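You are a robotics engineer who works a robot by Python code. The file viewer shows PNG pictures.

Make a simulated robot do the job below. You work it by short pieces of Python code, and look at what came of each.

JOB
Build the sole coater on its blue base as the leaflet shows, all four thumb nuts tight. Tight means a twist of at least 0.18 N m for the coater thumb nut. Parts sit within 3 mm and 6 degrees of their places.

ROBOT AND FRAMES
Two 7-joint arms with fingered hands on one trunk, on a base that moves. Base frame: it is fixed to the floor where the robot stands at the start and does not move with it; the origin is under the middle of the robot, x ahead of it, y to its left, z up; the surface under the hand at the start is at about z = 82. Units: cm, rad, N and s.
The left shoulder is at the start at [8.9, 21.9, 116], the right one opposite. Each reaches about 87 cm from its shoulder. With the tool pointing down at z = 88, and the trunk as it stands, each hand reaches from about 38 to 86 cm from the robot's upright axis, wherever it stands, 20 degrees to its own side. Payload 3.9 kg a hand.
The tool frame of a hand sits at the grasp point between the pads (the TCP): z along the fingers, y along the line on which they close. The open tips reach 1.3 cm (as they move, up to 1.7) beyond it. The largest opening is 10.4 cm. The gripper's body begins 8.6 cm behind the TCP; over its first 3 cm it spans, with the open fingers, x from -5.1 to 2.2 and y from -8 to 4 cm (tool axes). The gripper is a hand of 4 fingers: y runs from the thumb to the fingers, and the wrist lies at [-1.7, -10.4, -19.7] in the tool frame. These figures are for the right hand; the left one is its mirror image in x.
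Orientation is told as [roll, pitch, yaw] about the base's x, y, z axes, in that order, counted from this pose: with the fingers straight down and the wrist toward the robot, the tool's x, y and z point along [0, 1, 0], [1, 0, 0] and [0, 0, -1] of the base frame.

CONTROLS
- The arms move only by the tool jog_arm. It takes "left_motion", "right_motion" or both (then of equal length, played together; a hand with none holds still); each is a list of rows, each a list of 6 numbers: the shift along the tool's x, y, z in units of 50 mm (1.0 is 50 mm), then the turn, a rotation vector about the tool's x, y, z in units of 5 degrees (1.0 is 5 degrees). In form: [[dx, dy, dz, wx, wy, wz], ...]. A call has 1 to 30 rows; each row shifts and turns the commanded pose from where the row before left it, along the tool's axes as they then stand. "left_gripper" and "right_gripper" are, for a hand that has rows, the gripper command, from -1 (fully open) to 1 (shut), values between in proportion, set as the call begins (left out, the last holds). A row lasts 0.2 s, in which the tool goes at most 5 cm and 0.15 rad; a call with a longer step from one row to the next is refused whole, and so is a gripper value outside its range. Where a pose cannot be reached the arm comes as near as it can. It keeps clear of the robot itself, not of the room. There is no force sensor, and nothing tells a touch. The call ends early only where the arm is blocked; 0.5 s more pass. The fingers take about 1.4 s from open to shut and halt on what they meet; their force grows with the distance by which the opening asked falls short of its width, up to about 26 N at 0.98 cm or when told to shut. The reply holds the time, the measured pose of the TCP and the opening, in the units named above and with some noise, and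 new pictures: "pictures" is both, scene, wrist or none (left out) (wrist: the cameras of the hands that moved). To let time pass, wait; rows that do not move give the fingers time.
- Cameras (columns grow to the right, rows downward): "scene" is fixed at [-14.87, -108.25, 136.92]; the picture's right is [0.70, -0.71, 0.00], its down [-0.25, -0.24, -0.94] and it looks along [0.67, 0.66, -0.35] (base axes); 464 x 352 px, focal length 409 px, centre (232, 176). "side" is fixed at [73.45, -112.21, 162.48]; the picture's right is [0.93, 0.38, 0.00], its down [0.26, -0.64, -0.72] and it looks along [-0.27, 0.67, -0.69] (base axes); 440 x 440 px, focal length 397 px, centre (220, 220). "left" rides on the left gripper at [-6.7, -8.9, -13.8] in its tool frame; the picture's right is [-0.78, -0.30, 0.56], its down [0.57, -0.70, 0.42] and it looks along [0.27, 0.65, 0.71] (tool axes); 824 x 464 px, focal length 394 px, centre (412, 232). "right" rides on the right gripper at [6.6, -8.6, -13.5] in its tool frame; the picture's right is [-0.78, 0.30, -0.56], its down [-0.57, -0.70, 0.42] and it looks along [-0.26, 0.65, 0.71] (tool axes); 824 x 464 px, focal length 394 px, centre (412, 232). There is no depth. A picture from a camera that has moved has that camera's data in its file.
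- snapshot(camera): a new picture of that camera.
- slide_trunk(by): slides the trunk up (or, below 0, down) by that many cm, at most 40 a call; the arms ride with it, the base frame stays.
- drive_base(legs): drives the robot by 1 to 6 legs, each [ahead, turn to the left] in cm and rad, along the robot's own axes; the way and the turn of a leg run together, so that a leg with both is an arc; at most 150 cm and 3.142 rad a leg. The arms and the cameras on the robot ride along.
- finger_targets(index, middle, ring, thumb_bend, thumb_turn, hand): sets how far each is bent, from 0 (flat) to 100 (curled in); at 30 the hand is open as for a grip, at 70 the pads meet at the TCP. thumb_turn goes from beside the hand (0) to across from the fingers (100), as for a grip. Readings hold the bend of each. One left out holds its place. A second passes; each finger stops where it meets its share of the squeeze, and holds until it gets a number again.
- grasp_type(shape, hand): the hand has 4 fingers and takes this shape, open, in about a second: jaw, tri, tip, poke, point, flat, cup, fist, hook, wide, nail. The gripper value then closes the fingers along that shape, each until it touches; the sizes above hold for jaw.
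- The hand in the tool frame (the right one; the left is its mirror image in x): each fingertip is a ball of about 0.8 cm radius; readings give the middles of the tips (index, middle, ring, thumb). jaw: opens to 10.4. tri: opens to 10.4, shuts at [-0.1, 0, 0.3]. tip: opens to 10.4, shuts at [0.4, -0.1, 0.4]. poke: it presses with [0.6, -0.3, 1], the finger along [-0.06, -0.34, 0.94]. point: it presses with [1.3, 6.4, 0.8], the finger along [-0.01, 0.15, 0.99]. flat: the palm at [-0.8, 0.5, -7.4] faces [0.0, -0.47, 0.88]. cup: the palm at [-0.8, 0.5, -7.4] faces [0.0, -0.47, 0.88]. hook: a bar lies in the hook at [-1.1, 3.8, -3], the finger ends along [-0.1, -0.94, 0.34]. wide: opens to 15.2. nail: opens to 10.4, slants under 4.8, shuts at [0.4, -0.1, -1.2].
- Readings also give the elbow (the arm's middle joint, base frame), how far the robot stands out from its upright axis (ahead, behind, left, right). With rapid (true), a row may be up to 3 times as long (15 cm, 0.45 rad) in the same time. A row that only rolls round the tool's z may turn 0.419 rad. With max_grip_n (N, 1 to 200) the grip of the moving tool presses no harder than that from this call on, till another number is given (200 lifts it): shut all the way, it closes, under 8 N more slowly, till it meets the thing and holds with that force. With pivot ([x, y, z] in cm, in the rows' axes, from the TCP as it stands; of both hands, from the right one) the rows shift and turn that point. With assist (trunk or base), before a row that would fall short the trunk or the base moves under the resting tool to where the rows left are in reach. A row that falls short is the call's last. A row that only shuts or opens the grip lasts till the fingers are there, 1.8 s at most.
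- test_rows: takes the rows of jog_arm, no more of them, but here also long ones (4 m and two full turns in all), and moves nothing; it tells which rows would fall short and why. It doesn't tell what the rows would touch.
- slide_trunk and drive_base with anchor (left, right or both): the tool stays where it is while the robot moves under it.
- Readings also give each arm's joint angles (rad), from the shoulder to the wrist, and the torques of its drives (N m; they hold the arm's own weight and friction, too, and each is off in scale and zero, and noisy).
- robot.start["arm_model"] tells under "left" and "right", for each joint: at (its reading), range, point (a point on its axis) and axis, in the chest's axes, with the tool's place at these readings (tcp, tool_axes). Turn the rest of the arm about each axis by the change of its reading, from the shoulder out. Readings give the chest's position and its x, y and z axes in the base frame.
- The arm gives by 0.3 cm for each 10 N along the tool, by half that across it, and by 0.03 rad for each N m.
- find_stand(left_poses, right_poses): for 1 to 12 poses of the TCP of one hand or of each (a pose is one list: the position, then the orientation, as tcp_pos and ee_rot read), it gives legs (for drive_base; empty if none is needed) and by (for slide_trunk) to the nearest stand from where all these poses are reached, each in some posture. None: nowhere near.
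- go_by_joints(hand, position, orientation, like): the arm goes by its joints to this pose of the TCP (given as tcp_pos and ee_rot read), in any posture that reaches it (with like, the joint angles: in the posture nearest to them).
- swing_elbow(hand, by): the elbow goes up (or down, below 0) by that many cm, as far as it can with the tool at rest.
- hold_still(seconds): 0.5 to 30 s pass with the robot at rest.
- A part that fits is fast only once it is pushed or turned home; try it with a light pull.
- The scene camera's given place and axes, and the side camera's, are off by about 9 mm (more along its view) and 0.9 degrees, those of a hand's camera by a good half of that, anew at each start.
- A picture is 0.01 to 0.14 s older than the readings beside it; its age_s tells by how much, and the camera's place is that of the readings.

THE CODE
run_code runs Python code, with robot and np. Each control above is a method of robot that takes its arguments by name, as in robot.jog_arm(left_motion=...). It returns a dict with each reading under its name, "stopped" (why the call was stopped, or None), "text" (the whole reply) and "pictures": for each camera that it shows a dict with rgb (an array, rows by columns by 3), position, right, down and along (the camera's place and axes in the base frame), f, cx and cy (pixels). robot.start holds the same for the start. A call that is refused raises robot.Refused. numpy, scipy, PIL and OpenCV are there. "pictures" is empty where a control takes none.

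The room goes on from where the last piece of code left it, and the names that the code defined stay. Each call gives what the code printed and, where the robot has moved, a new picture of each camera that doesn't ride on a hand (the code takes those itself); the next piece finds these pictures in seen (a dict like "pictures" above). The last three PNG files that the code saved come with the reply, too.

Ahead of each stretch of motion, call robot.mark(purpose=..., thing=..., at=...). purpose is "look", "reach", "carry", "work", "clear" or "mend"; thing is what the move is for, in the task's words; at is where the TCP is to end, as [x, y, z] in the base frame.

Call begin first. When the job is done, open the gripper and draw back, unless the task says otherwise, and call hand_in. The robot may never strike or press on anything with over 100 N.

Request:
begin()

```text
The code runs in /workdir/runs/start0.
time_s: 0.0
left_tcp_pos: [50.94, 9.32, 116.7]
left_ee_rot: [0.001, -0.001, 0.001]
left_finger_gap: 10.38
left_shape: jaw
left_bend: [30.0, 30.0, 30.0, 30.0, 98.0]
left_fingertips: [[-1.21, 5.9, 0.3], [1.07, 5.9, 0.39], [3.49, 5.98, -0.06], [0.01, -5.98, 0.05]]
left_joint angles: [1.218, 0.878, -0.522, 2.197, 1.126, -2.011, 1.227]
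left_joint torques: [13.33, 3.72, 10.98, 0.21, -1.5, 0.53, -0.14]
left_elbow: [33.51, 37.5, 114.37]
right_tcp_pos: [49.48, -35.11, 111.62]
right_ee_rot: [-0.001, 0.0, 0.0]
right_finger_gap: 10.37
right_shape: jaw
right_bend: [30.0, 30.0, 30.0, 30.0, 98.0]
right_fingertips: [[1.21, 5.93, 0.3], [-1.05, 6.01, 0.38], [-3.49, 5.88, 0.0], [0.05, -6.09, 0.13]]
right_joint angles: [-0.024, 1.744, 0.421, 1.836, -1.499, 1.288, -2.803]
right_joint torques: [8.86, 10.47, 9.86, -2.01, 0.84, -0.46, 0.07]
right_elbow: [9.52, -50.36, 121.06]
trunk travel left (down, up): [-60.0, 34.0]
robot x, y, heading: [-0.01, -0.35, -0.003]
stands out: [58.6, 23.5, 45.3, 57.3]
chest position: [0.05, -0.01, 114.74]
chest axes: [[1.0, 0.0, -0.0002], [0.0, 1.0, 0.0001], [0.0002, -0.0001, 1.0]]
at 0 s; pictures: scene, side
```

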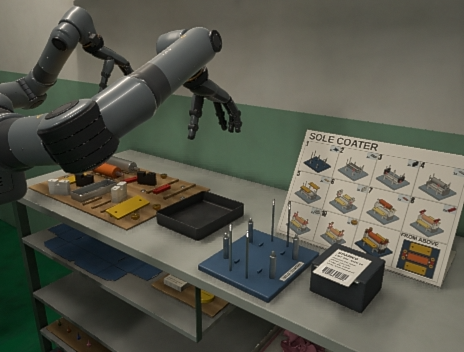

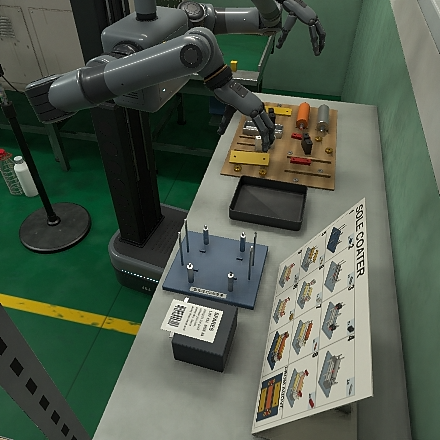

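```python
from PIL import Image
import json
print(robot.start.keys())
print(robot.start["arm_model"])
P={}
for c in ["scene","side","left","right"]:
    r=robot.snapshot(camera=c)
    p=r["pictures"][c]; P[c]=p
    print(c,{k:v for k,v in p.items() if k!='rgb'})
Image.fromarray(P['left']['rgb']).save('l.png')
Image.fromarray(P['right']['rgb']).save('r.png')
Image.fromarray(P['scene']['rgb']).resize((464*3,352*3),Image.LANCZOS).save('s.png')
print([m for m in dir(robot) if not m.startswith('_')])
```

```text
dict_keys(['stopped', 'text', 'time_s', 'left_tcp_pos', 'left_ee_rot', 'left_finger_gap', 'left_shape', 'left_bend', 'left_fingertips', 'left_joint angles', 'left_joint torques', 'left_elbow', 'right_tcp_pos', 'right_ee_rot', 'right_finger_gap', 'right_shape', 'right_bend', 'right_fingertips', 'right_joint angles', 'right_joint torques', 'right_elbow', 'trunk travel left (down, up)', 'robot x, y, heading', 'stands out', 'chest position', 'chest axes', 'pictures', 'arm_model'])
{'left': {'at': [1.21789, 0.8779, -0.52255, 2.19807, 1.12591, -2.0101, 1.22627], 'range': [[-1.15192, 2.96706], [-0.40143, 2.56563], [-2.56563, 2.56563], [0.03491, 2.51327], [-2.86234, 2.86234], [-2.00713, 2.00713], [-3.00197, 3.00197]], 'point': [[6.98, 15.36, 0.01], [8.91, 21.92, 1.29], [15.73, 27.19, 0.29], [33.29, 37.66, -0.36], [36.03, 28.76, 6.06], [40.38, 11.1, 21.68], [43.69, 11.1, 17.29]], 'axis': [[0.0, -0.9554, -0.2954], [0.3455, -0.2772, 0.8966], [-0.786, -0.6074, 0.115], [0.2718, -0.5067, -0.8182], [0.0118, 0.8519, -0.5236], [-0.7516, -0.3378, -0.5665], [-0.6019, 0.0, 0.7986]], 'slides': [False, False, False, False, False, False, False], 'tcp': [50.83, 9.42, 2.03], 'tool_axes': [[0.0, 1.0, 0.0], [1.0, 0.0, 0.0001], [0.0001, 0.0, -1.0]]}, 'right': {'at': [-0.02513, 1.74376, 0.4208,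 1.83626, -1.49889, 1.2877, -2.80265], 'range': [[-1.15192, 2.96706], [-0.40143, 2.56563], [-2.56563, 2.56563], [0.03491, 2.51327], [-2.86234, 2.86234], [-2.00713, 2.00713], [-3.00197, 3.00197]], 'point': [[6.98, -15.34, 0.01], [6.93, -22.29, 0.01], [6.9, -30.84, 1.5], [9.59, -50.59, 6.12], [20.02, -49.88, 10.43], [39.03, -36.67, 16.66], [42.34, -36.67, 12.27]], 'axis': [[0.0, -0.9553, 0.2956], [-0.9997, 0.0074, 0.0239], [-0.0032, -0.9851, 0.1722], [-0.3858, 0.1601, 0.9086], [0.8911, 0.3198, 0.322], [-0.2661, 0.943, -0.2001], [0.6018, 0.0003, -0.7986]], 'slides': [False, False, False, False, False, False, False], 'tcp': [49.48, -34.98, -3.0], 'tool_axes': [[-0.0005, 1.0, 0.0], [1.0, 0.0005, 0.0], [0.0, 0.0, -1.0]]}}
scene {'position': array([ -14.87, -108.25,  136.92]), 'right': array([ 0.7013, -0.7129,  0.    ]), 'down': array([-0.2488, -0.2447, -0.9371]), 'along': array([ 0.6681,  0.6572, -0.349 ]), 'f': 409.2, 'cx': 232.0, 'cy': 176.0, 'age_s': 0.109}
side {'position': array([  73.45, -112.21,  162.48]), 'right': array([0.9261, 0.3772, 0.    ]), 'down': array([ 0.2609, -0.6407, -0.7221]), 'along': array([-0.2724,  0.6688, -0.6918]), 'f': 396.6, 'cx': 220.0, 'cy': 220.0, 'age_s': 0.108}
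left {'position': array([ 42.03,   2.92, 130.33]), 'right': array([-0.296 , -0.7756, -0.5575]), 'down': array([-0.7015,  0.5726, -0.4242]), 'along': array([ 0.6483,  0.2655, -0.7136]), 'f': 393.7, 'cx': 412.0, 'cy': 232.0, 'age_s': 0.116}
right {'position': array([ 40.86, -28.43, 125.25]), 'right': array([ 0.2971, -0.7765,  0.5558]), 'down': array([-0.7016, -0.5723, -0.4245]), 'along': array([ 0.6476, -0.2637, -0.7147]), 'f': 393.7, 'cx': 412.0, 'cy': 232.0, 'age_s': 0.102}
['Refused', 'start']
at 0 s; pictures: l.png, r.png, s.png
```

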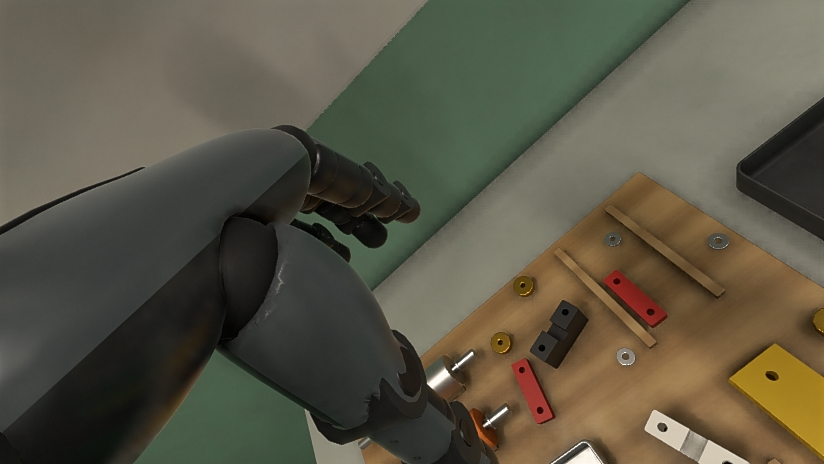

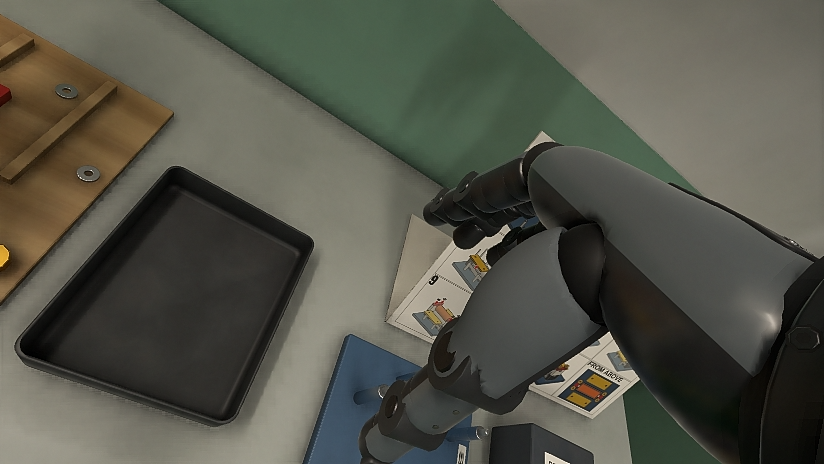

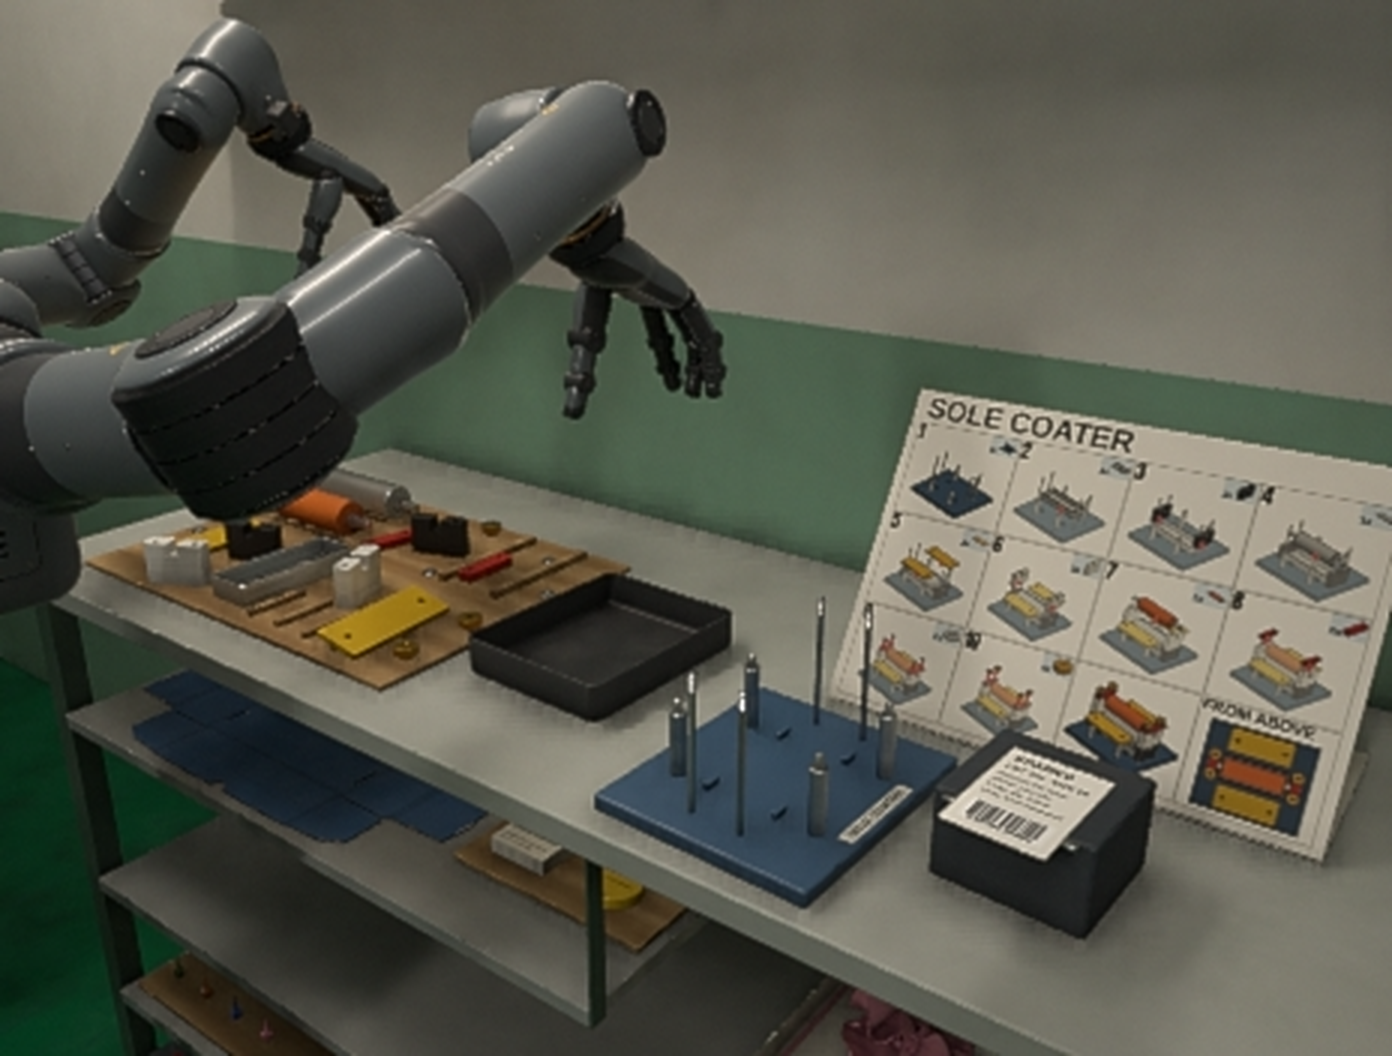

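```python
import cv2
def avg(c,n=8):
    L=[robot.snapshot(camera=c)["pictures"][c] for i in range(n)]
    p=dict(L[-1]); p['rgb']=np.mean([l['rgb'].astype(float) for l in L],0).round().astype(np.uint8)
    for k in ['position','right','down','along']:
        p[k]=np.mean([l[k] for l in L],0)
    return p
def crop(p,x0,y0,x1,y1,s,name,gain=1.0,gamma=1.0):
    im=p['rgb'][y0:y1,x0:x1].astype(float)/255
    im=np.clip(im*gain,0,1)**gamma
    im=cv2.resize((im*255).astype(np.uint8),None,fx=s,fy=s,interpolation=cv2.INTER_CUBIC)
    Image.fromarray(im).save(name)
S0=avg('scene'); D0=avg('side')
crop(S0,270,120,464,295,7,'a.png',1.3)
crop(D0,210,90,350,240,8,'b.png',1.2)
crop(D0,150,190,390,440,5,'c.png',1.2)
```

```text
at 0 s; pictures: a.png, b.png, c.png
```

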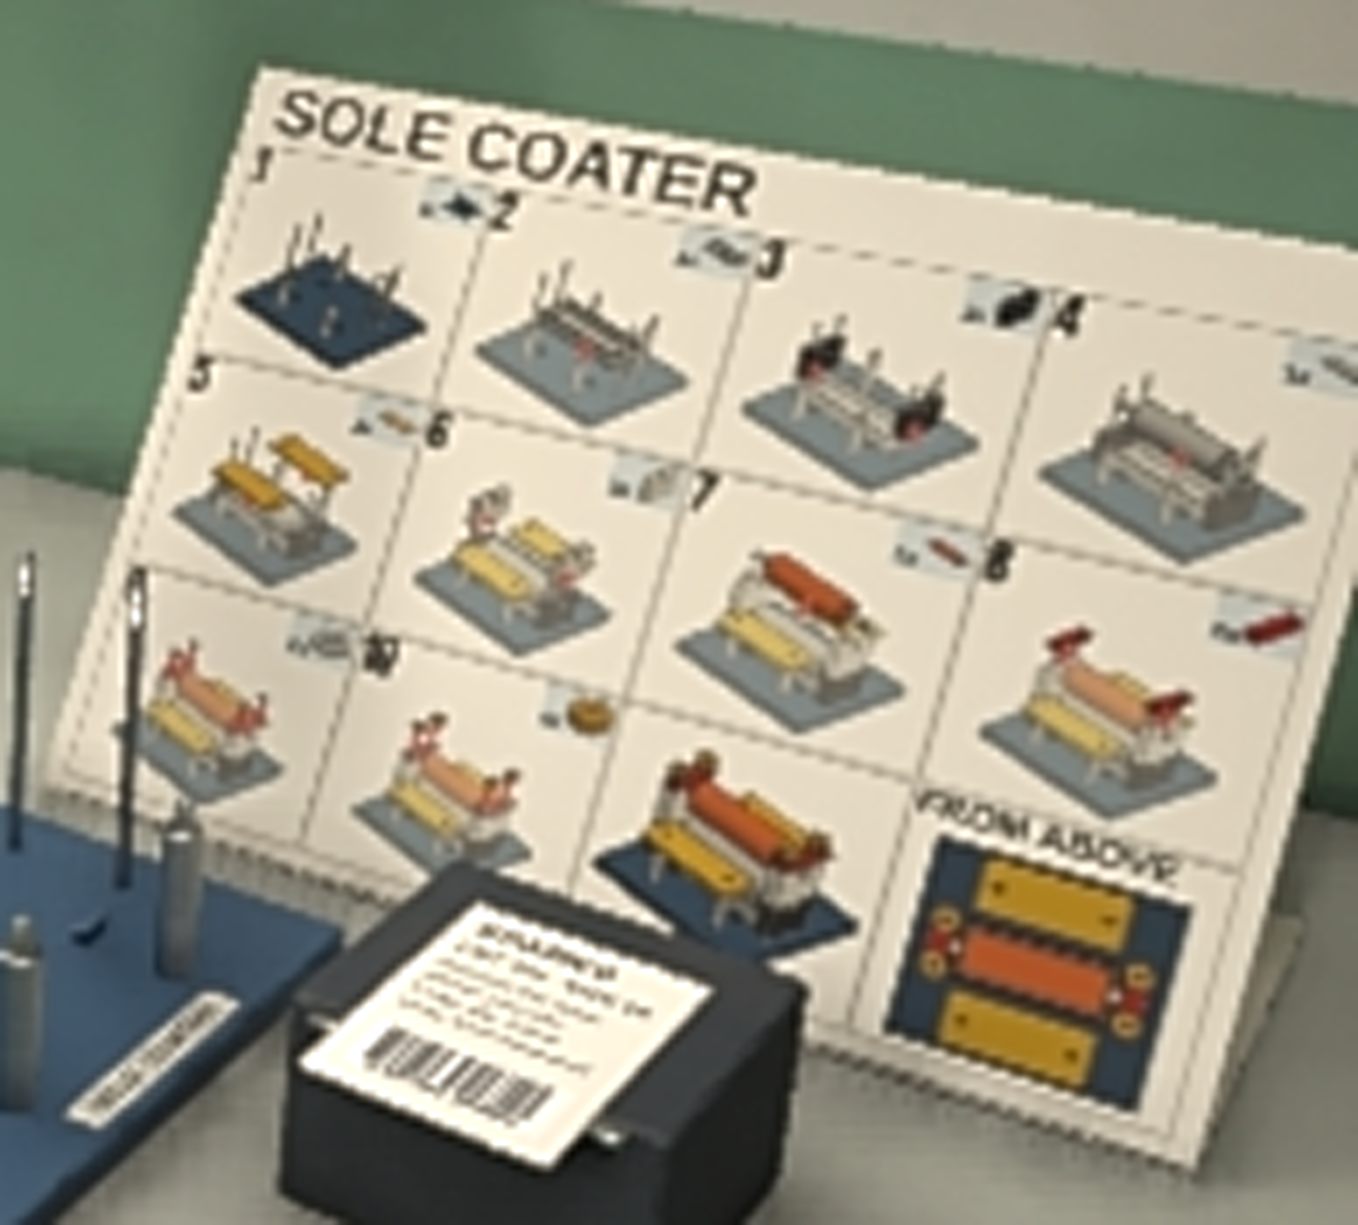

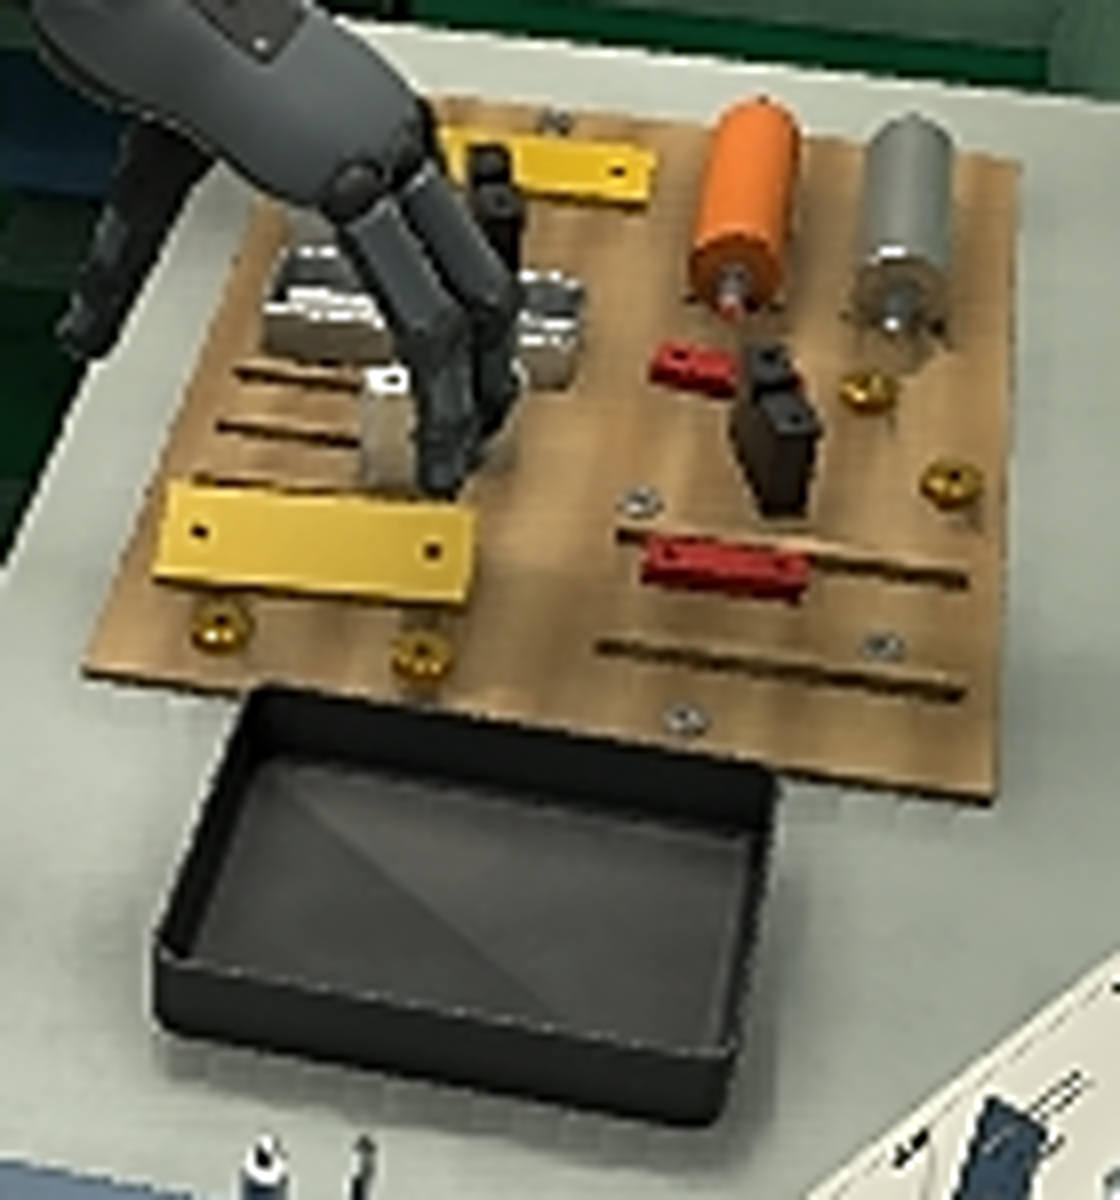

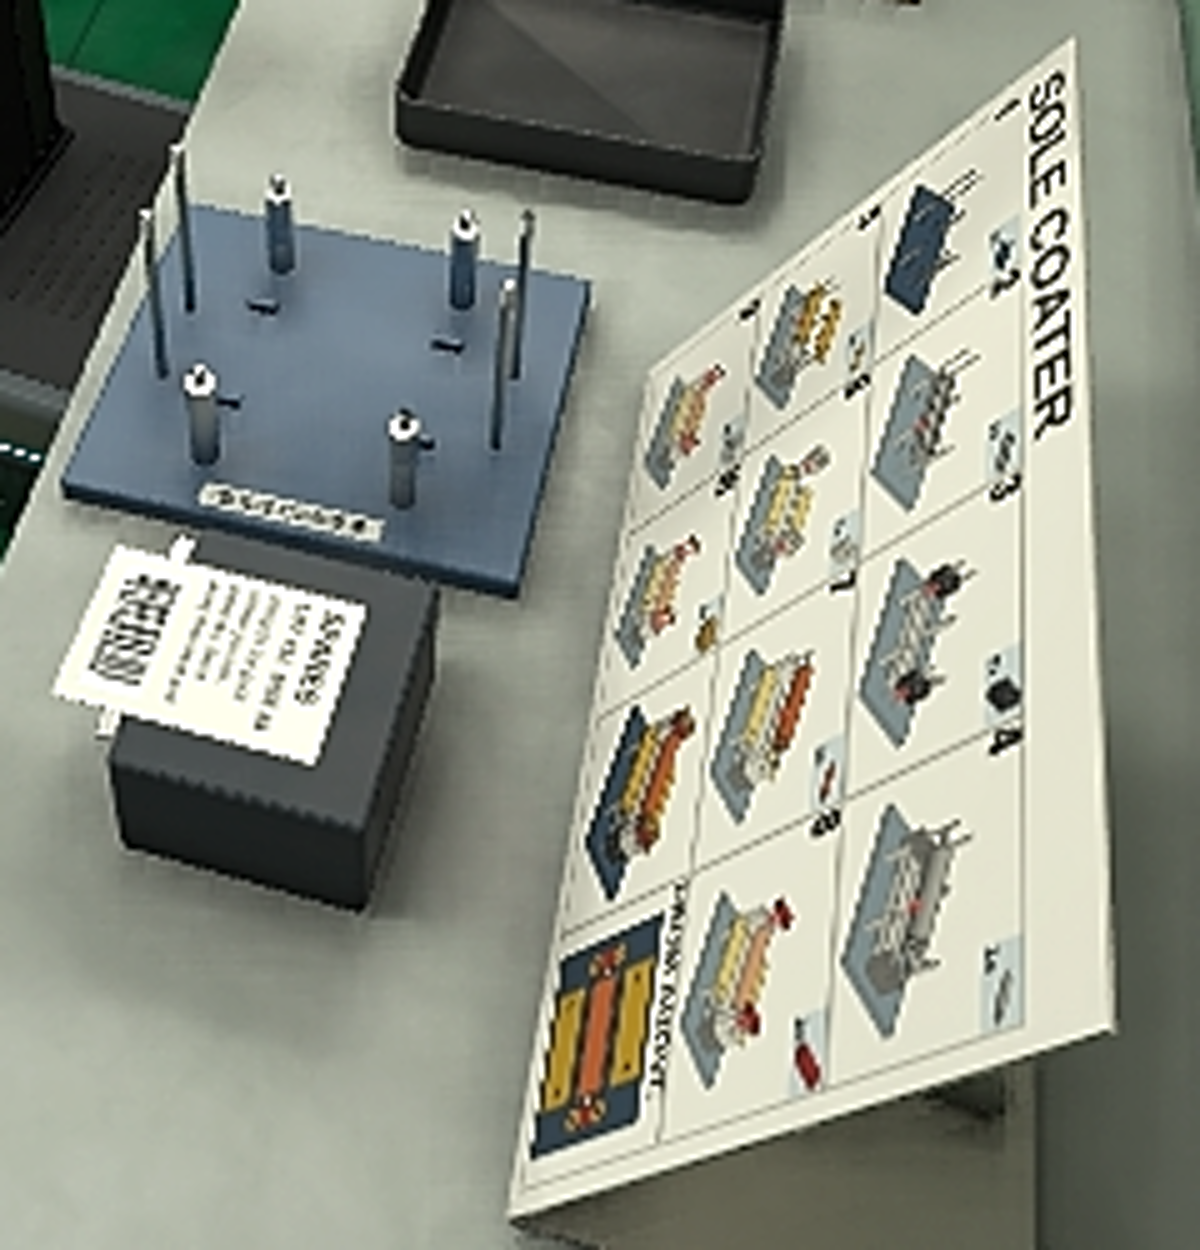

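```python
from scipy.spatial.transform import Rotation as Rot
np.set_printoptions(precision=3,suppress=True,linewidth=160)
R0=np.array([[0,1,0],[1,0,0],[0,0,-1.]]).T
def rpy2R(r): return Rot.from_euler('xyz',r).as_matrix()@R0
def R2rpy(R): return Rot.from_matrix(R@R0.T).as_euler('xyz')
def ray(p,u,v):
    d=p['along']+p['right']*(u-p['cx'])/p['f']+p['down']*(v-p['cy'])/p['f']
    return np.array(p['position'],float),d/np.linalg.norm(d)
def onz(p,u,v,z):
    o,d=ray(p,u,v); return o+d*(z-o[2])/d[2]
def proj(p,X):
    X=np.asarray(X,float)-p['position']
    z=X@p['along']
    return np.stack([p['cx']+p['f']*(X@p['right'])/z,p['cy']+p['f']*(X@p['down'])/z],-1)
def tri(*obs):
    A=np.zeros((3,3));b=np.zeros(3)
    for p,u,v in obs:
        o,d=ray(p,u,v);M=np.eye(3)-np.outer(d,d);A+=M;b+=M@o
    X=np.linalg.solve(A,b)
    return X,[np.round(proj(p,X)-[u,v],1).tolist() for p,u,v in obs]
def gcrop(p,x0,y0,x1,y1,s,name,gain=1.0,gamma=1.0,step=10,pts=None,lines=None):
    # grid ticks; pixel coordinate = continuous (pixel i spans i..i+1)
    x0=max(0,int(x0));y0=max(0,int(y0));x1=min(int(x1),p['rgb'].shape[1]);y1=min(int(y1),p['rgb'].shape[0])
    im=p['rgb'][y0:y1,x0:x1].astype(float)/255
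    im=np.clip(im*gain,0,1)**gamma
    im=cv2.resize((im*255).astype(np.uint8),None,fx=s,fy=s,interpolation=cv2.INTER_CUBIC)
    im=np.ascontiguousarray(im)
    H,W=im.shape[:2]
    if step:
      for x in range((x0//step+1)*step,x1,step):
        X=int((x-x0)*s); cv2.line(im,(X,0),(X,8),(0,255,255),1); cv2.putText(im,str(x),(X-12,20),0,0.38,(0,255,255),1)
        for y in range((y0//step+1)*step,y1,step):
            cv2.circle(im,(X,int((y-y0)*s)),1,(0,255,255),-1)
      for y in range((y0//step+1)*step,y1,step):
        Y=int((y-y0)*s); cv2.line(im,(0,Y),(8,Y),(0,255,255),1); cv2.putText(im,str(y),(9,Y+4),0,0.38,(0,255,255),1)
    if pts is not None:
        for q in np.reshape(pts,(-1,2)):
            cv2.drawMarker(im,(int(round((q[0]-x0)*s-.5)),int(round((q[1]-y0)*s-.5))),(255,0,255),cv2.MARKER_CROSS,9,1)
    if lines is not None:
        for L in lines:
            L=((np.asarray(L)-[x0,y0])*s-.5)*16
            cv2.polylines(im,[L.round().astype(np.int32)],False,(0,255,0),1,cv2.LINE_AA,4)
    if name: Image.fromarray(im).save(name)
    return im
gcrop(S0,190,190,330,310,9,'a.png',1.4)
gcrop(D0,155,210,280,320,10,'b.png',1.2)
gcrop(S0,20,140,220,240,7,'c.png',1.4)
```

```text
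at 0 s; pictures: a.png, b.png, c.png
```

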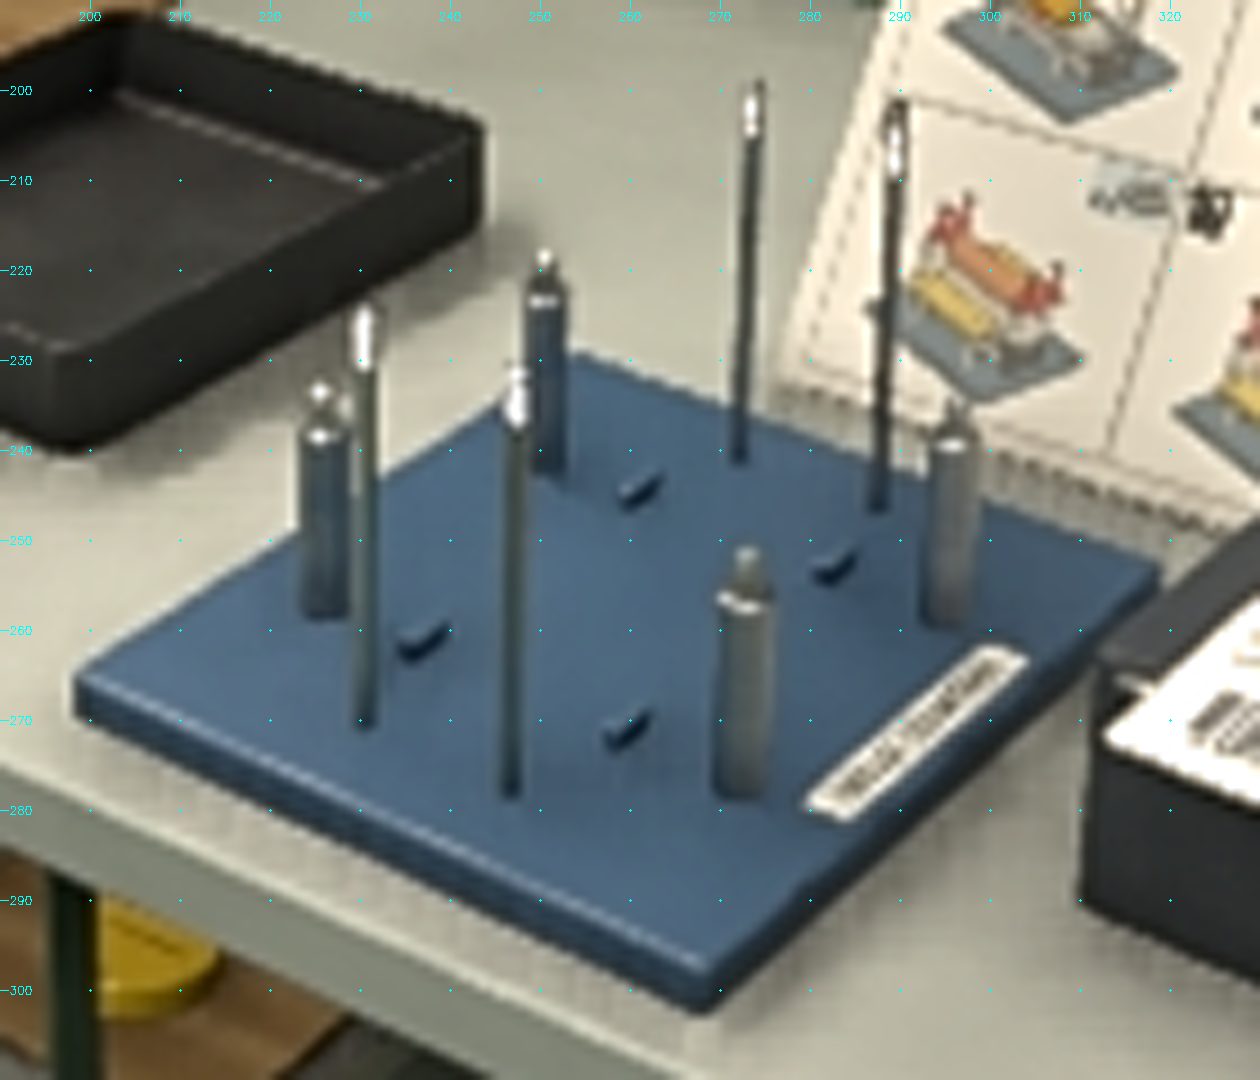

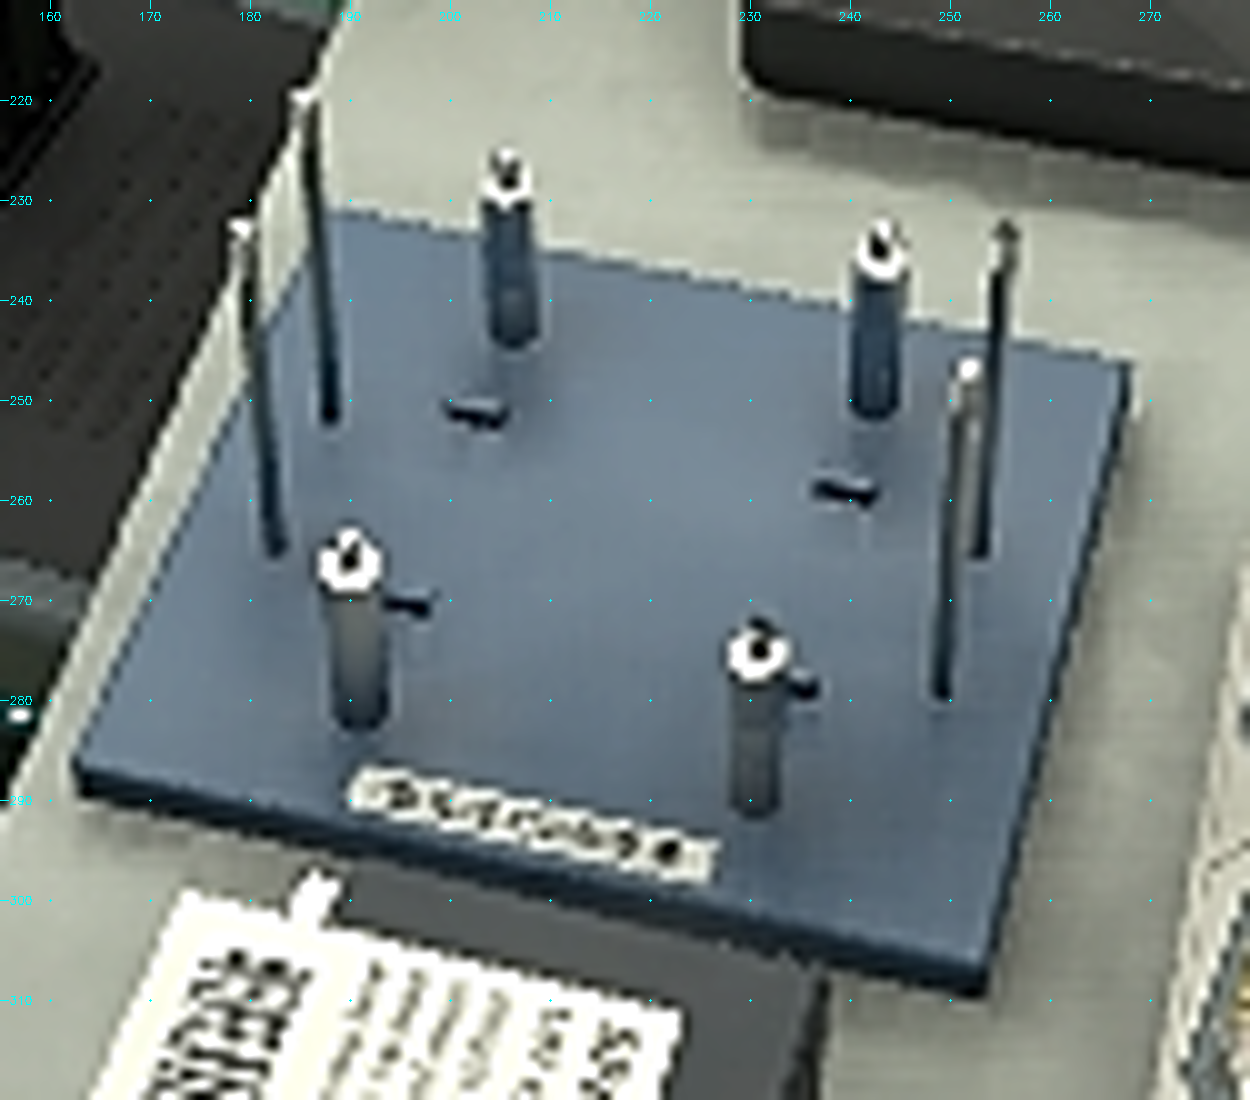

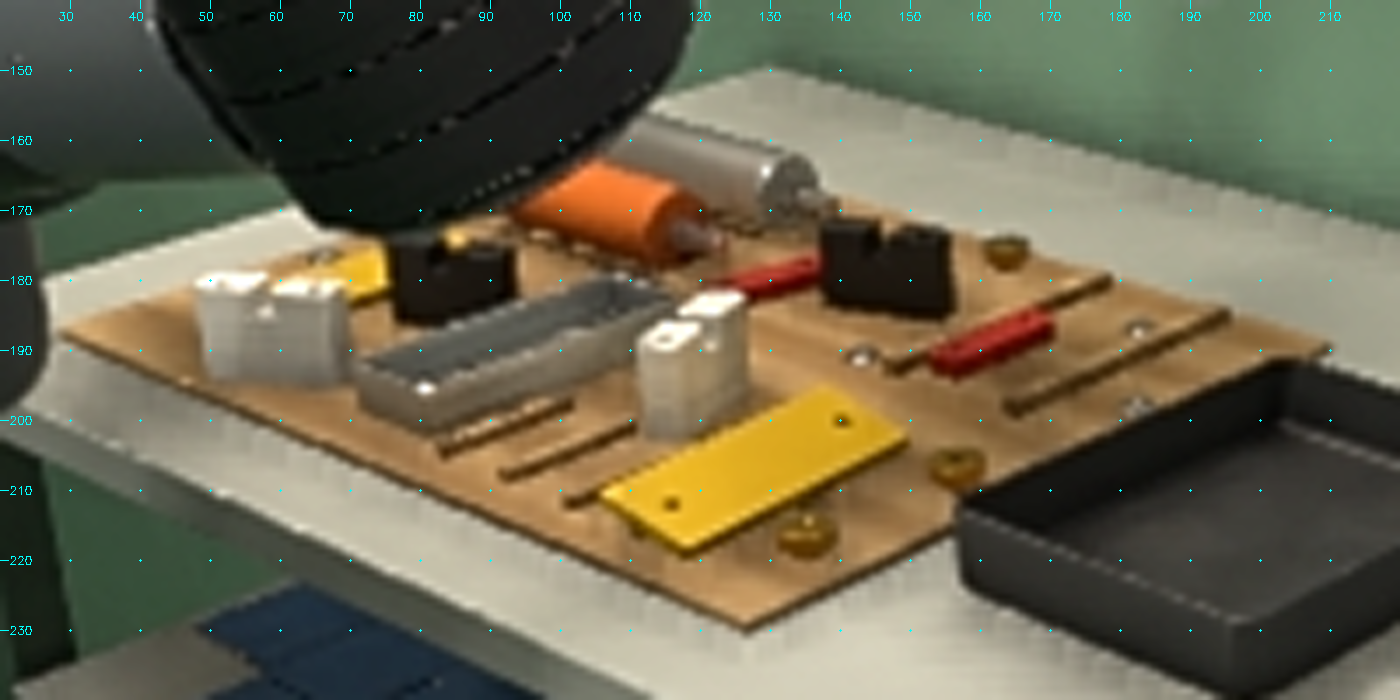

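```python
F={'bA':((198.3,265.5),(187.5,231)),'bB':((268.2,297.8),(162.2,286)),'bC':((319,253),(253.8,306.8)),'bD':((254.5,229),(268.2,246)),
's1t':((230.6,223.3),(185.3,219.5)),'s1b':((230.5,270.5),(188,251.8)),'s2t':((247.5,231),(179,232.6)),'s2b':((246.7,278),(182.5,265)),
's3t':((273.8,199),(255.7,232.6)),'s3b':((272.1,241),(253,265.2)),'s4t':((289.6,201),(252,246.6)),'s4b':((287.5,246.5),(249.2,279.3)),
'p1t':((225.6,233),(205.6,225.3)),'p2t':((273,251),(190,263.3)),'p3t':((250.5,218),(243.2,232.3)),'p4t':((296.2,234.8),(231,272.3)),
'y1h1':((116,211.8),(235,156.4)),'y1h2':((140.2,200),(264.1,158.9)),
'nut1':((135.3,214.7),(237.7,167.7)),'nut2':((156.7,205.5),(262.8,171.3)),'nut3':((163.8,174.8),(329,149.6)),
'w1':((143,190.7),(290,152.6)),'w2':((182.7,186.8),(320.2,170.6)),'w3':((182.5,198),(295.6,179.7)),'w4':((66,176.7),(279.4,105.3)),
'brdB':((126.7,229.5),(220.5,173.6)),'brdC':((210.5,189.3),(334.2,189.4)),
'leafTL':((307,129.6),(364.8,197.5)),'leafBL':((276,233),(279.3,265)),'leafBR':((441,286.5),(251.8,433.5)),
}
for k,(a,b) in F.items():
    X,e=tri((S0,*a),(D0,*b)); print(k,X,e)
```

```text
bA [ 36.914 -46.028  85.632] [[-1.5, -2.1], [-0.3, 2.1]]
bB [ 39.15  -64.797  85.483] [[-2.0, -2.3], [-0.6, 2.4]]
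bC [ 61.223 -62.21   85.385] [[-2.2, -2.3], [-0.6, 3.2]]
bD [ 58.87  -43.521  85.917] [[-1.7, -2.2], [-0.4, 2.8]]
s1t [ 40.442 -53.003  97.502] [[-1.4, -1.9], [-0.2, 2.1]]
s1b [ 40.357 -52.945  85.865] [[-1.6, -2.1], [-0.4, 2.2]]
s2t [ 40.896 -57.354  97.216] [[-1.8, -2.4], [-0.3, 2.6]]
s2b [ 40.907 -57.321  85.731] [[-1.7, -2.1], [-0.4, 2.3]]
s3t [ 57.224 -51.019  97.431] [[-1.7, -2.2], [-0.3, 2.9]]
s3b [ 57.232 -50.954  85.809] [[-1.7, -2.1], [-0.4, 2.7]]
s4t [ 57.854 -55.471  97.86 ] [[-1.1, -1.4], [-0.2, 1.9]]
s4b [ 57.773 -55.408  85.785] [[-1.8, -2.0], [-0.5, 2.7]]
p1t [ 43.46  -48.321  92.322] [[-1.5, -2.0], [-0.3, 2.3]]
p2t [ 45.048 -60.938  92.195] [[-1.9, -2.2], [-0.5, 2.6]]
p3t [ 53.074 -47.271  92.441] [[-1.6, -2.1], [-0.3, 2.6]]
p4t [ 54.653 -59.85   92.012] [[-2.1, -2.4], [-0.5, 3.2]]
y1h1 [ 37.223 -10.234  87.086] [[-1.0, -1.6], [-0.0, 1.6]]
y1h2 [46.583 -8.324 87.27 ] [[-1.0, -1.6], [-0.1, 1.8]]
nut1 [ 40.143 -15.582  86.973] [[-1.0, -1.6], [-0.1, 1.7]]
nut2 [ 48.136 -14.53   86.961] [[-1.1, -1.8], [-0.1, 2.0]]
nut3 [65.087  4.822 87.247] [[-1.0, -1.7], [-0.1, 2.1]]
w1 [53.124  0.124 85.999] [[-1.0, -1.7], [-0.1, 1.9]]
w2 [64.644 -6.143 85.932] [[-1.2, -1.9], [-0.2, 2.4]]
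w3 [ 58.544 -13.6    85.934] [[-1.2, -1.9], [-0.2, 2.3]]
w4 [40.871 29.983 86.354] [[-0.9, -1.6], [0.0, 1.7]]
brdB [ 35.393 -18.406  85.194] [[-1.2, -1.8], [-0.1, 1.8]]
brdC [ 70.499 -13.507  85.503] [[-1.4, -2.1], [-0.2, 2.8]]
leafTL [ 77.623 -45.597 110.193] [[-1.4, -2.1], [-0.3, 3.4]]
leafBL [ 63.115 -47.489  84.581] [[-1.8, -2.2], [-0.4, 2.9]]
leafBR [ 69.316 -87.501  84.328] [[-3.8, -2.6], [-1.4, 5.1]]
at 0 s; pictures: none, as the robot has not moved
```

```python
rs=[robot.snapshot(camera='right') for i in range(30)]
print(rs[0].keys()); print(rs[0]['text'])
for k in ['right_tcp_pos','right_ee_rot','right_joint angles','right_joint torques','robot x, y, heading','chest position','right_finger_gap']:
    if k in rs[0]:
        a=np.array([r[k] for r in rs]); print(k,a.mean(0),a.std(0))
a=np.array([r['pictures']['right']['position'] for r in rs]); print(a.mean(0),a.std(0))
a=np.array([r['pictures']['right']['along'] for r in rs]); print(a.mean(0),a.std(0)*1000)
a=np.array([r['pictures']['right']['rgb'] for r in rs]).astype(float); print(a.std(0).mean())
import os,time; print(os.cpu_count())
```

```text
dict_keys(['stopped', 'text', 'taken', 'pictures'])
taken
[ 40.86 -28.43 125.25] [0. 0. 0.]
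[ 0.648 -0.264 -0.715] [0. 0. 0.]
3.5861329726389615
2
at 0 s; pictures: none, as the robot has not moved
```

```python
from scipy.optimize import least_squares
AM=robot.start['arm_model']
def rotm(a,t):
    K=np.array([[0,-a[2],a[1]],[a[2],0,-a[0]],[-a[1],a[0],0]])
    return np.eye(3)+np.sin(t)*K+(1-np.cos(t))*K@K
class Arm:
    def __init__(s,h):
        m=AM[h]; s.q0=np.array(m['at']); s.rng=np.array(m['range']); s.pt=np.array(m['point']); s.ax=np.array(m['axis']); s.ax/=np.linalg.norm(s.ax,axis=1)[:,None]
        s.tcp=np.array(m['tcp']); s.R=np.array(m['tool_axes']).T
    def fk(s,q,full=False):
        R=np.eye(3);t=np.zeros(3);P=[];A=[]
        for i in range(7):
            P.append(R@s.pt[i]+t);A.append(R@s.ax[i])
            Ri=rotm(s.ax[i],q[i]-s.q0[i]); t=t+R@(s.pt[i]-Ri@s.pt[i]); R=R@Ri
        if full: return R@s.tcp+t,R@s.R,np.array(P),np.array(A)
        return R@s.tcp+t,R@s.R
    def ik(s,p,R,q,it=60,margin=0.03):
        q=np.array(q,float)
        for k in range(it):
            t,Rc,P,A=s.fk(q,True)
            e=np.r_[(p-t)/20,Rot.from_matrix(R@Rc.T).as_rotvec()]
            if np.linalg.norm(e)<2e-4: break
            J=np.r_[np.cross(A,t-P).T/20,A.T]
            W=np.ones(7)
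            for rep in range(3):
                Jw=J*W; dq=W*(Jw.T@np.linalg.solve(Jw@Jw.T+1e-3*np.eye(6),e))
                bad=((q<=s.rng[:,0]+margin+1e-6)&(dq<0))|((q>=s.rng[:,1]-margin-1e-6)&(dq>0))
                if not bad.any(): break
                W[bad]=0
            dq*=min(1,0.3/ (np.abs(dq).max()+1e-9))
            q=np.clip(q+dq,s.rng[:,0]+margin,s.rng[:,1]-margin)
        return q,np.linalg.norm(e)
AR=Arm('right');AL=Arm('left')
CH=np.array([0.05,0,114.74])
def Ryaw(deg,pitch=0,roll=0): return Rot.from_euler('z',deg,degrees=True).as_matrix()@rpy2R(np.radians([roll,pitch,0]))
def yawrange(arm,p,ch=CH,head=0,q0=None):
    Rh=Rot.from_euler('z',head,degrees=True).as_matrix()
    pl=Rh.T@(np.array(p,float)-ch)
    y0=np.degrees(np.arctan2(pl[1]-arm.pt[1][1],pl[0]-arm.pt[1][0]))
    q,e=arm.ik(pl,Ryaw(y0),arm.q0 if q0 is None else q0,200)
    if e>1e-3: return None
    out=[]
    for sg in (-1,1):
        qq=q.copy();y=y0
        while abs(y-y0)<220:
            q2,e=arm.ik(pl,Ryaw(y+sg*5),qq)
            if e>2e-3:break
            qq=q2;y+=sg*5
        out.append(round(y+head))
    return out,q.round(2)
for nm,p in dict(s1=(41,-54,94),s3=(57,-53,94),c=(49,-54,85),cup=(49,-54,102),pan=(43,5,85),w4=(40,30,83),roll=(63,22,85),nut3=(65,5,84),nut1=(40,-15,84),wh2=(35,12,86)).items():
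    print(nm,yawrange(AR,p),yawrange(AR,p,CH+[0,0,-10]),yawrange(AR,p,CH+[0,0,10]))
```

```text
s1 ([-263, -18], array([-0.5 ,  1.1 ,  0.75,  1.96, -2.24,  1.41, -2.5 ])) ([-263, -23], array([-0.41,  1.23,  0.91,  1.91, -2.12,  1.62, -2.54])) ([-103, -18], array([-0.52,  1.01,  0.55,  1.92, -2.39,  1.19, -2.46]))
s3 ([-162, -17], array([ 0.27,  1.55, -0.22,  1.46, -1.94,  1.06, -2.53])) ([-152, -17], array([ 0.44,  1.67, -0.24,  1.43, -1.8 ,  1.2 , -2.6 ])) ([-152, -17], array([ 0.21,  1.37, -0.25,  1.41, -2.12,  0.94, -2.51]))
c ([-257, -17], array([-0.25,  1.27,  0.25,  1.67, -2.24,  1.08, -2.45])) ([-257, -17], array([-0.27,  1.37,  0.45,  1.71, -2.11,  1.26, -2.5 ])) ([-187, -17], array([-0.18,  1.14,  0.06,  1.55, -2.4 ,  0.91, -2.43]))
cup ([-182, -17], array([-0.23,  1.45,  0.55,  1.68, -2.02,  1.38, -2.54])) ([-137, -22], array([-0.13,  1.62,  0.61,  1.56, -1.88,  1.51, -2.6 ])) ([-257, -17], array([-0.27,  1.34,  0.4 ,  1.71, -2.15,  1.2 , -2.49]))
pan None None None
w4 None None None
roll None None None
nut3 None None None
nut1 ([-33, 47], array([ 0.25,  1.29, -0.51,  2.41, -2.42,  1.16, -2.25])) ([7, 37], array([ 0.47,  1.47, -0.37,  2.47, -2.05,  1.25, -2.23])) ([-208, 102], array([ 0.08,  1.09, -0.6 ,  2.25, -2.71,  1.03, -2.33]))
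wh2 None None ([-169, 191], array([ 0.71,  0.51, -1.16,  1.97, -2.64,  1.13, -2.54]))
at 0 s; pictures: none, as the robot has not moved
```

```python
rng=np.random.default_rng(0)
def sols(arm,p,R,ch=CH,head=0,n=25):
    Rh=Rot.from_euler('z',head,degrees=True).as_matrix()
    pl=Rh.T@(np.array(p,float)-ch); Rl=Rh.T@R
    out=[]
    for i in range(n):
        q=np.array([rng.uniform(-0.5,1.8),rng.uniform(0.3,2.0),rng.uniform(-1.3,1.3),rng.uniform(0.8,2.3),rng.uniform(-2.7,2.7),rng.uniform(-1.8,1.8),rng.uniform(-2.8,2.8)])
        q,e=arm.ik(pl,Rl,q,50)
        if e<1e-3: out.append(q)
    return out
def marg(arm,q): return np.minimum(q-arm.rng[:,0],arm.rng[:,1]-q).min()
t0=time.time()
for nm,p in dict(s1=(41,-54,94),s3=(57,-53,94),pan=(43,5,85),w4=(40,30,83),roll=(63,22,85)).items():
    for y in ([-130,-83,-40,7,50,97] if nm[0]=='s' else [-83,-40,7,50,97,140]):
        S=sols(AR,p,Ryaw(y),n=16)
        o=[]
        for sg in (1,-1):
            s=[q for q in S if np.sign(q[5])==sg]
            if s:
                q=max(s,key=lambda q:marg(AR,q)); o.append(f"{marg(AR,q):.2f} {q.round(1)} elb{(AR.fk(q,True)[2][3]+CH).round(0)}")
            else:o.append('-')
        print(nm,y,' | '.join(o))
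print(time.time()-t0)
```

```text
s1 -130 0.31 [-0.8  2.3  0.3  1.5 -1.4  1.5 -0.8] elb[ 16. -46. 129.] | -
s1 -83 0.48 [ 0.8  2.1 -1.   1.9 -1.9  1.3 -1.4] elb[  7. -49. 127.] | 0.33 [-0.6  1.5  0.4  2.2  0.9 -1.6  1.9] elb[  4. -51. 115.]
s1 -40 0.41 [-0.5  1.1  0.8  2.  -2.2  1.4 -2.6] elb[ -1. -48. 104.] | 0.30 [-0.2  0.7  0.5  2.2  0.5 -1.7  0.6] elb[  5. -41.  93.]
s1 7 0.42 [-0.2  0.8  0.8  1.7 -1.9  1.5  2.6] elb[  3. -45.  97.] | 0.46 [-0.6  1.1  0.7  2.1  1.4 -1.2 -0.1] elb[ -2. -48. 106.]
s1 50 0.49 [ 0.9  2.1 -1.5  1.5 -0.3  1.   1.4] elb[  6. -49. 126.] | 0.63 [-0.5  1.4  0.6  1.7  2.  -1.4 -1. ] elb[  3. -51. 112.]
s1 97 0.34 [ 0.6  1.7 -1.   1.1 -0.7  1.7  0.9] elb[ 13. -51. 120.] | 0.37 [ 0.6  1.8 -0.8  1.4  2.5 -1.6 -1.9] elb[ 13. -50. 121.]
s3 -130 0.54 [ 1.7  0.1  2.   1.2  0.9  1.3 -1.8] elb[ 38. -19. 119.] | 0.26 [ 1.2  0.1  1.2  0.8 -1.5 -1.7  1.6] elb[ 36. -23. 107.]
s3 -83 0.24 [ 0.7  0.2  0.7  1.7  2.4  1.8 -2.6] elb[ 28. -28.  95.] | 0.42 [ 0.9  0.1  0.8  1.4 -0.9 -1.6  0.7] elb[ 32. -22.  98.]
s3 -40 0.77 [ 1.3  1.8 -1.5  1.5 -1.8  0.9 -2.2] elb[ 15. -49. 123.] | 0.70 [ 0.3  1.5 -0.4  1.8  0.9 -1.2  1.2] elb[ 13. -51. 114.]
s3 7 0.31 [ 0.3  1.5 -0.3  1.2 -1.3  0.9  2.7] elb[ 13. -51. 114.] | 0.75 [ 1.3  1.8 -1.5  1.7  1.9 -0.6 -0.1] elb[ 14. -50. 123.]
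s3 50 0.73 [ 0.9  1.5 -1.1  0.8 -0.7  1.3  1.7] elb[ 20. -49. 116.] | 0.61 [ 0.9  1.5 -0.9  1.2  2.2 -1.2 -1.1] elb[ 19. -49. 118.]
s3 97 - | -
pan -83 0.11 [ 1.6  0.2 -1.6  1.4 -1.7  1.9 -0.3] elb[ 38. -17. 116.] | -
pan -40 0.03 [ 0.1 -0.3 -0.7  2.   2.2  2.  -2.2] elb[ 12. -12.  88.] | 0.19 [ 2.   0.3 -2.   2.1  1.4 -1.4  2.8] elb[ 35. -16. 128.]
pan 7 0.27 [ 1.   0.6 -1.1  2.1 -2.6  1.6 -1.8] elb[ 33. -32. 104.] | 0.27 [ 0.5  0.4 -1.1  2.2  0.  -1.7  1.2] elb[ 24. -29.  92.]
pan 50 0.37 [ 1.   0.8 -1.1  2.  -2.2  1.  -2.6] elb[ 31. -38. 107.] | 0.29 [ 1.9  0.8 -2.2  2.2  0.3 -0.5  1.8] elb[ 35. -31. 127.]
pan 97 0.66 [ 1.6  0.8 -1.9  1.8 -0.8  0.5  2.1] elb[ 35. -34. 120.] | 0.47 [ 0.6  0.5 -0.7  2.   1.1 -1.4 -0.5] elb[ 25. -32.  94.]
pan 140 - | 0.78 [ 1.4  0.7 -1.4  1.7  2.1 -1.2 -1.3] elb[ 37. -31. 113.]
w4 -83 - | -
w4 -40 - | -
w4 7 0.18 [ 1.3 -0.2 -1.2  1.2 -2.6  1.5 -1.7] elb[ 32.  -7. 107.] | 0.06 [ 0.9 -0.3 -1.3  1.3  0.1 -1.6  1.5] elb[26. -7. 97.]
w4 50 0.43 [ 1.5  0.  -1.4  1.3 -2.2  0.9 -2.3] elb[ 36. -12. 112.] | 0.44 [ 1.8  0.  -1.8  1.6  0.8 -0.7  1.5] elb[ 36. -11. 118.]
w4 97 0.44 [ 1.7  0.  -1.8  1.1 -0.8  0.5  2.4] elb[ 36. -11. 116.] | 0.48 [ 1.5  0.1 -1.5  1.4  1.5 -0.7 -0.1] elb[ 37. -14. 111.]
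w4 140 0.10 [ 1.6 -0.3 -2.   0.5 -0.2  1.2  1.4] elb[ 32.  -4. 111.] | 0.16 [ 1.5 -0.2 -1.3  0.8  2.  -1.2 -1.3] elb[ 32.  -5. 110.]
roll -83 - | -
roll -40 - | -
roll 7 0.33 [ 1.5 -0.1 -1.2  0.6 -2.3  1.1 -2.2] elb[ 35.  -9. 112.] | 0.38 [ 1.5 -0.  -1.6  1.   1.  -1.1  1.4] elb[ 36. -11. 112.]
roll 50 0.23 [ 1.8  0.  -2.3  0.7 -0.3  0.4  2.8] elb[ 36. -11. 118.] | 0.52 [ 1.5  0.1 -1.5  1.   1.3 -0.7  0.5] elb[ 37. -15. 111.]
roll 97 - | -
roll 140 - | -
8.464175701141357
at 0 s; pictures: none, as the robot has not moved
```

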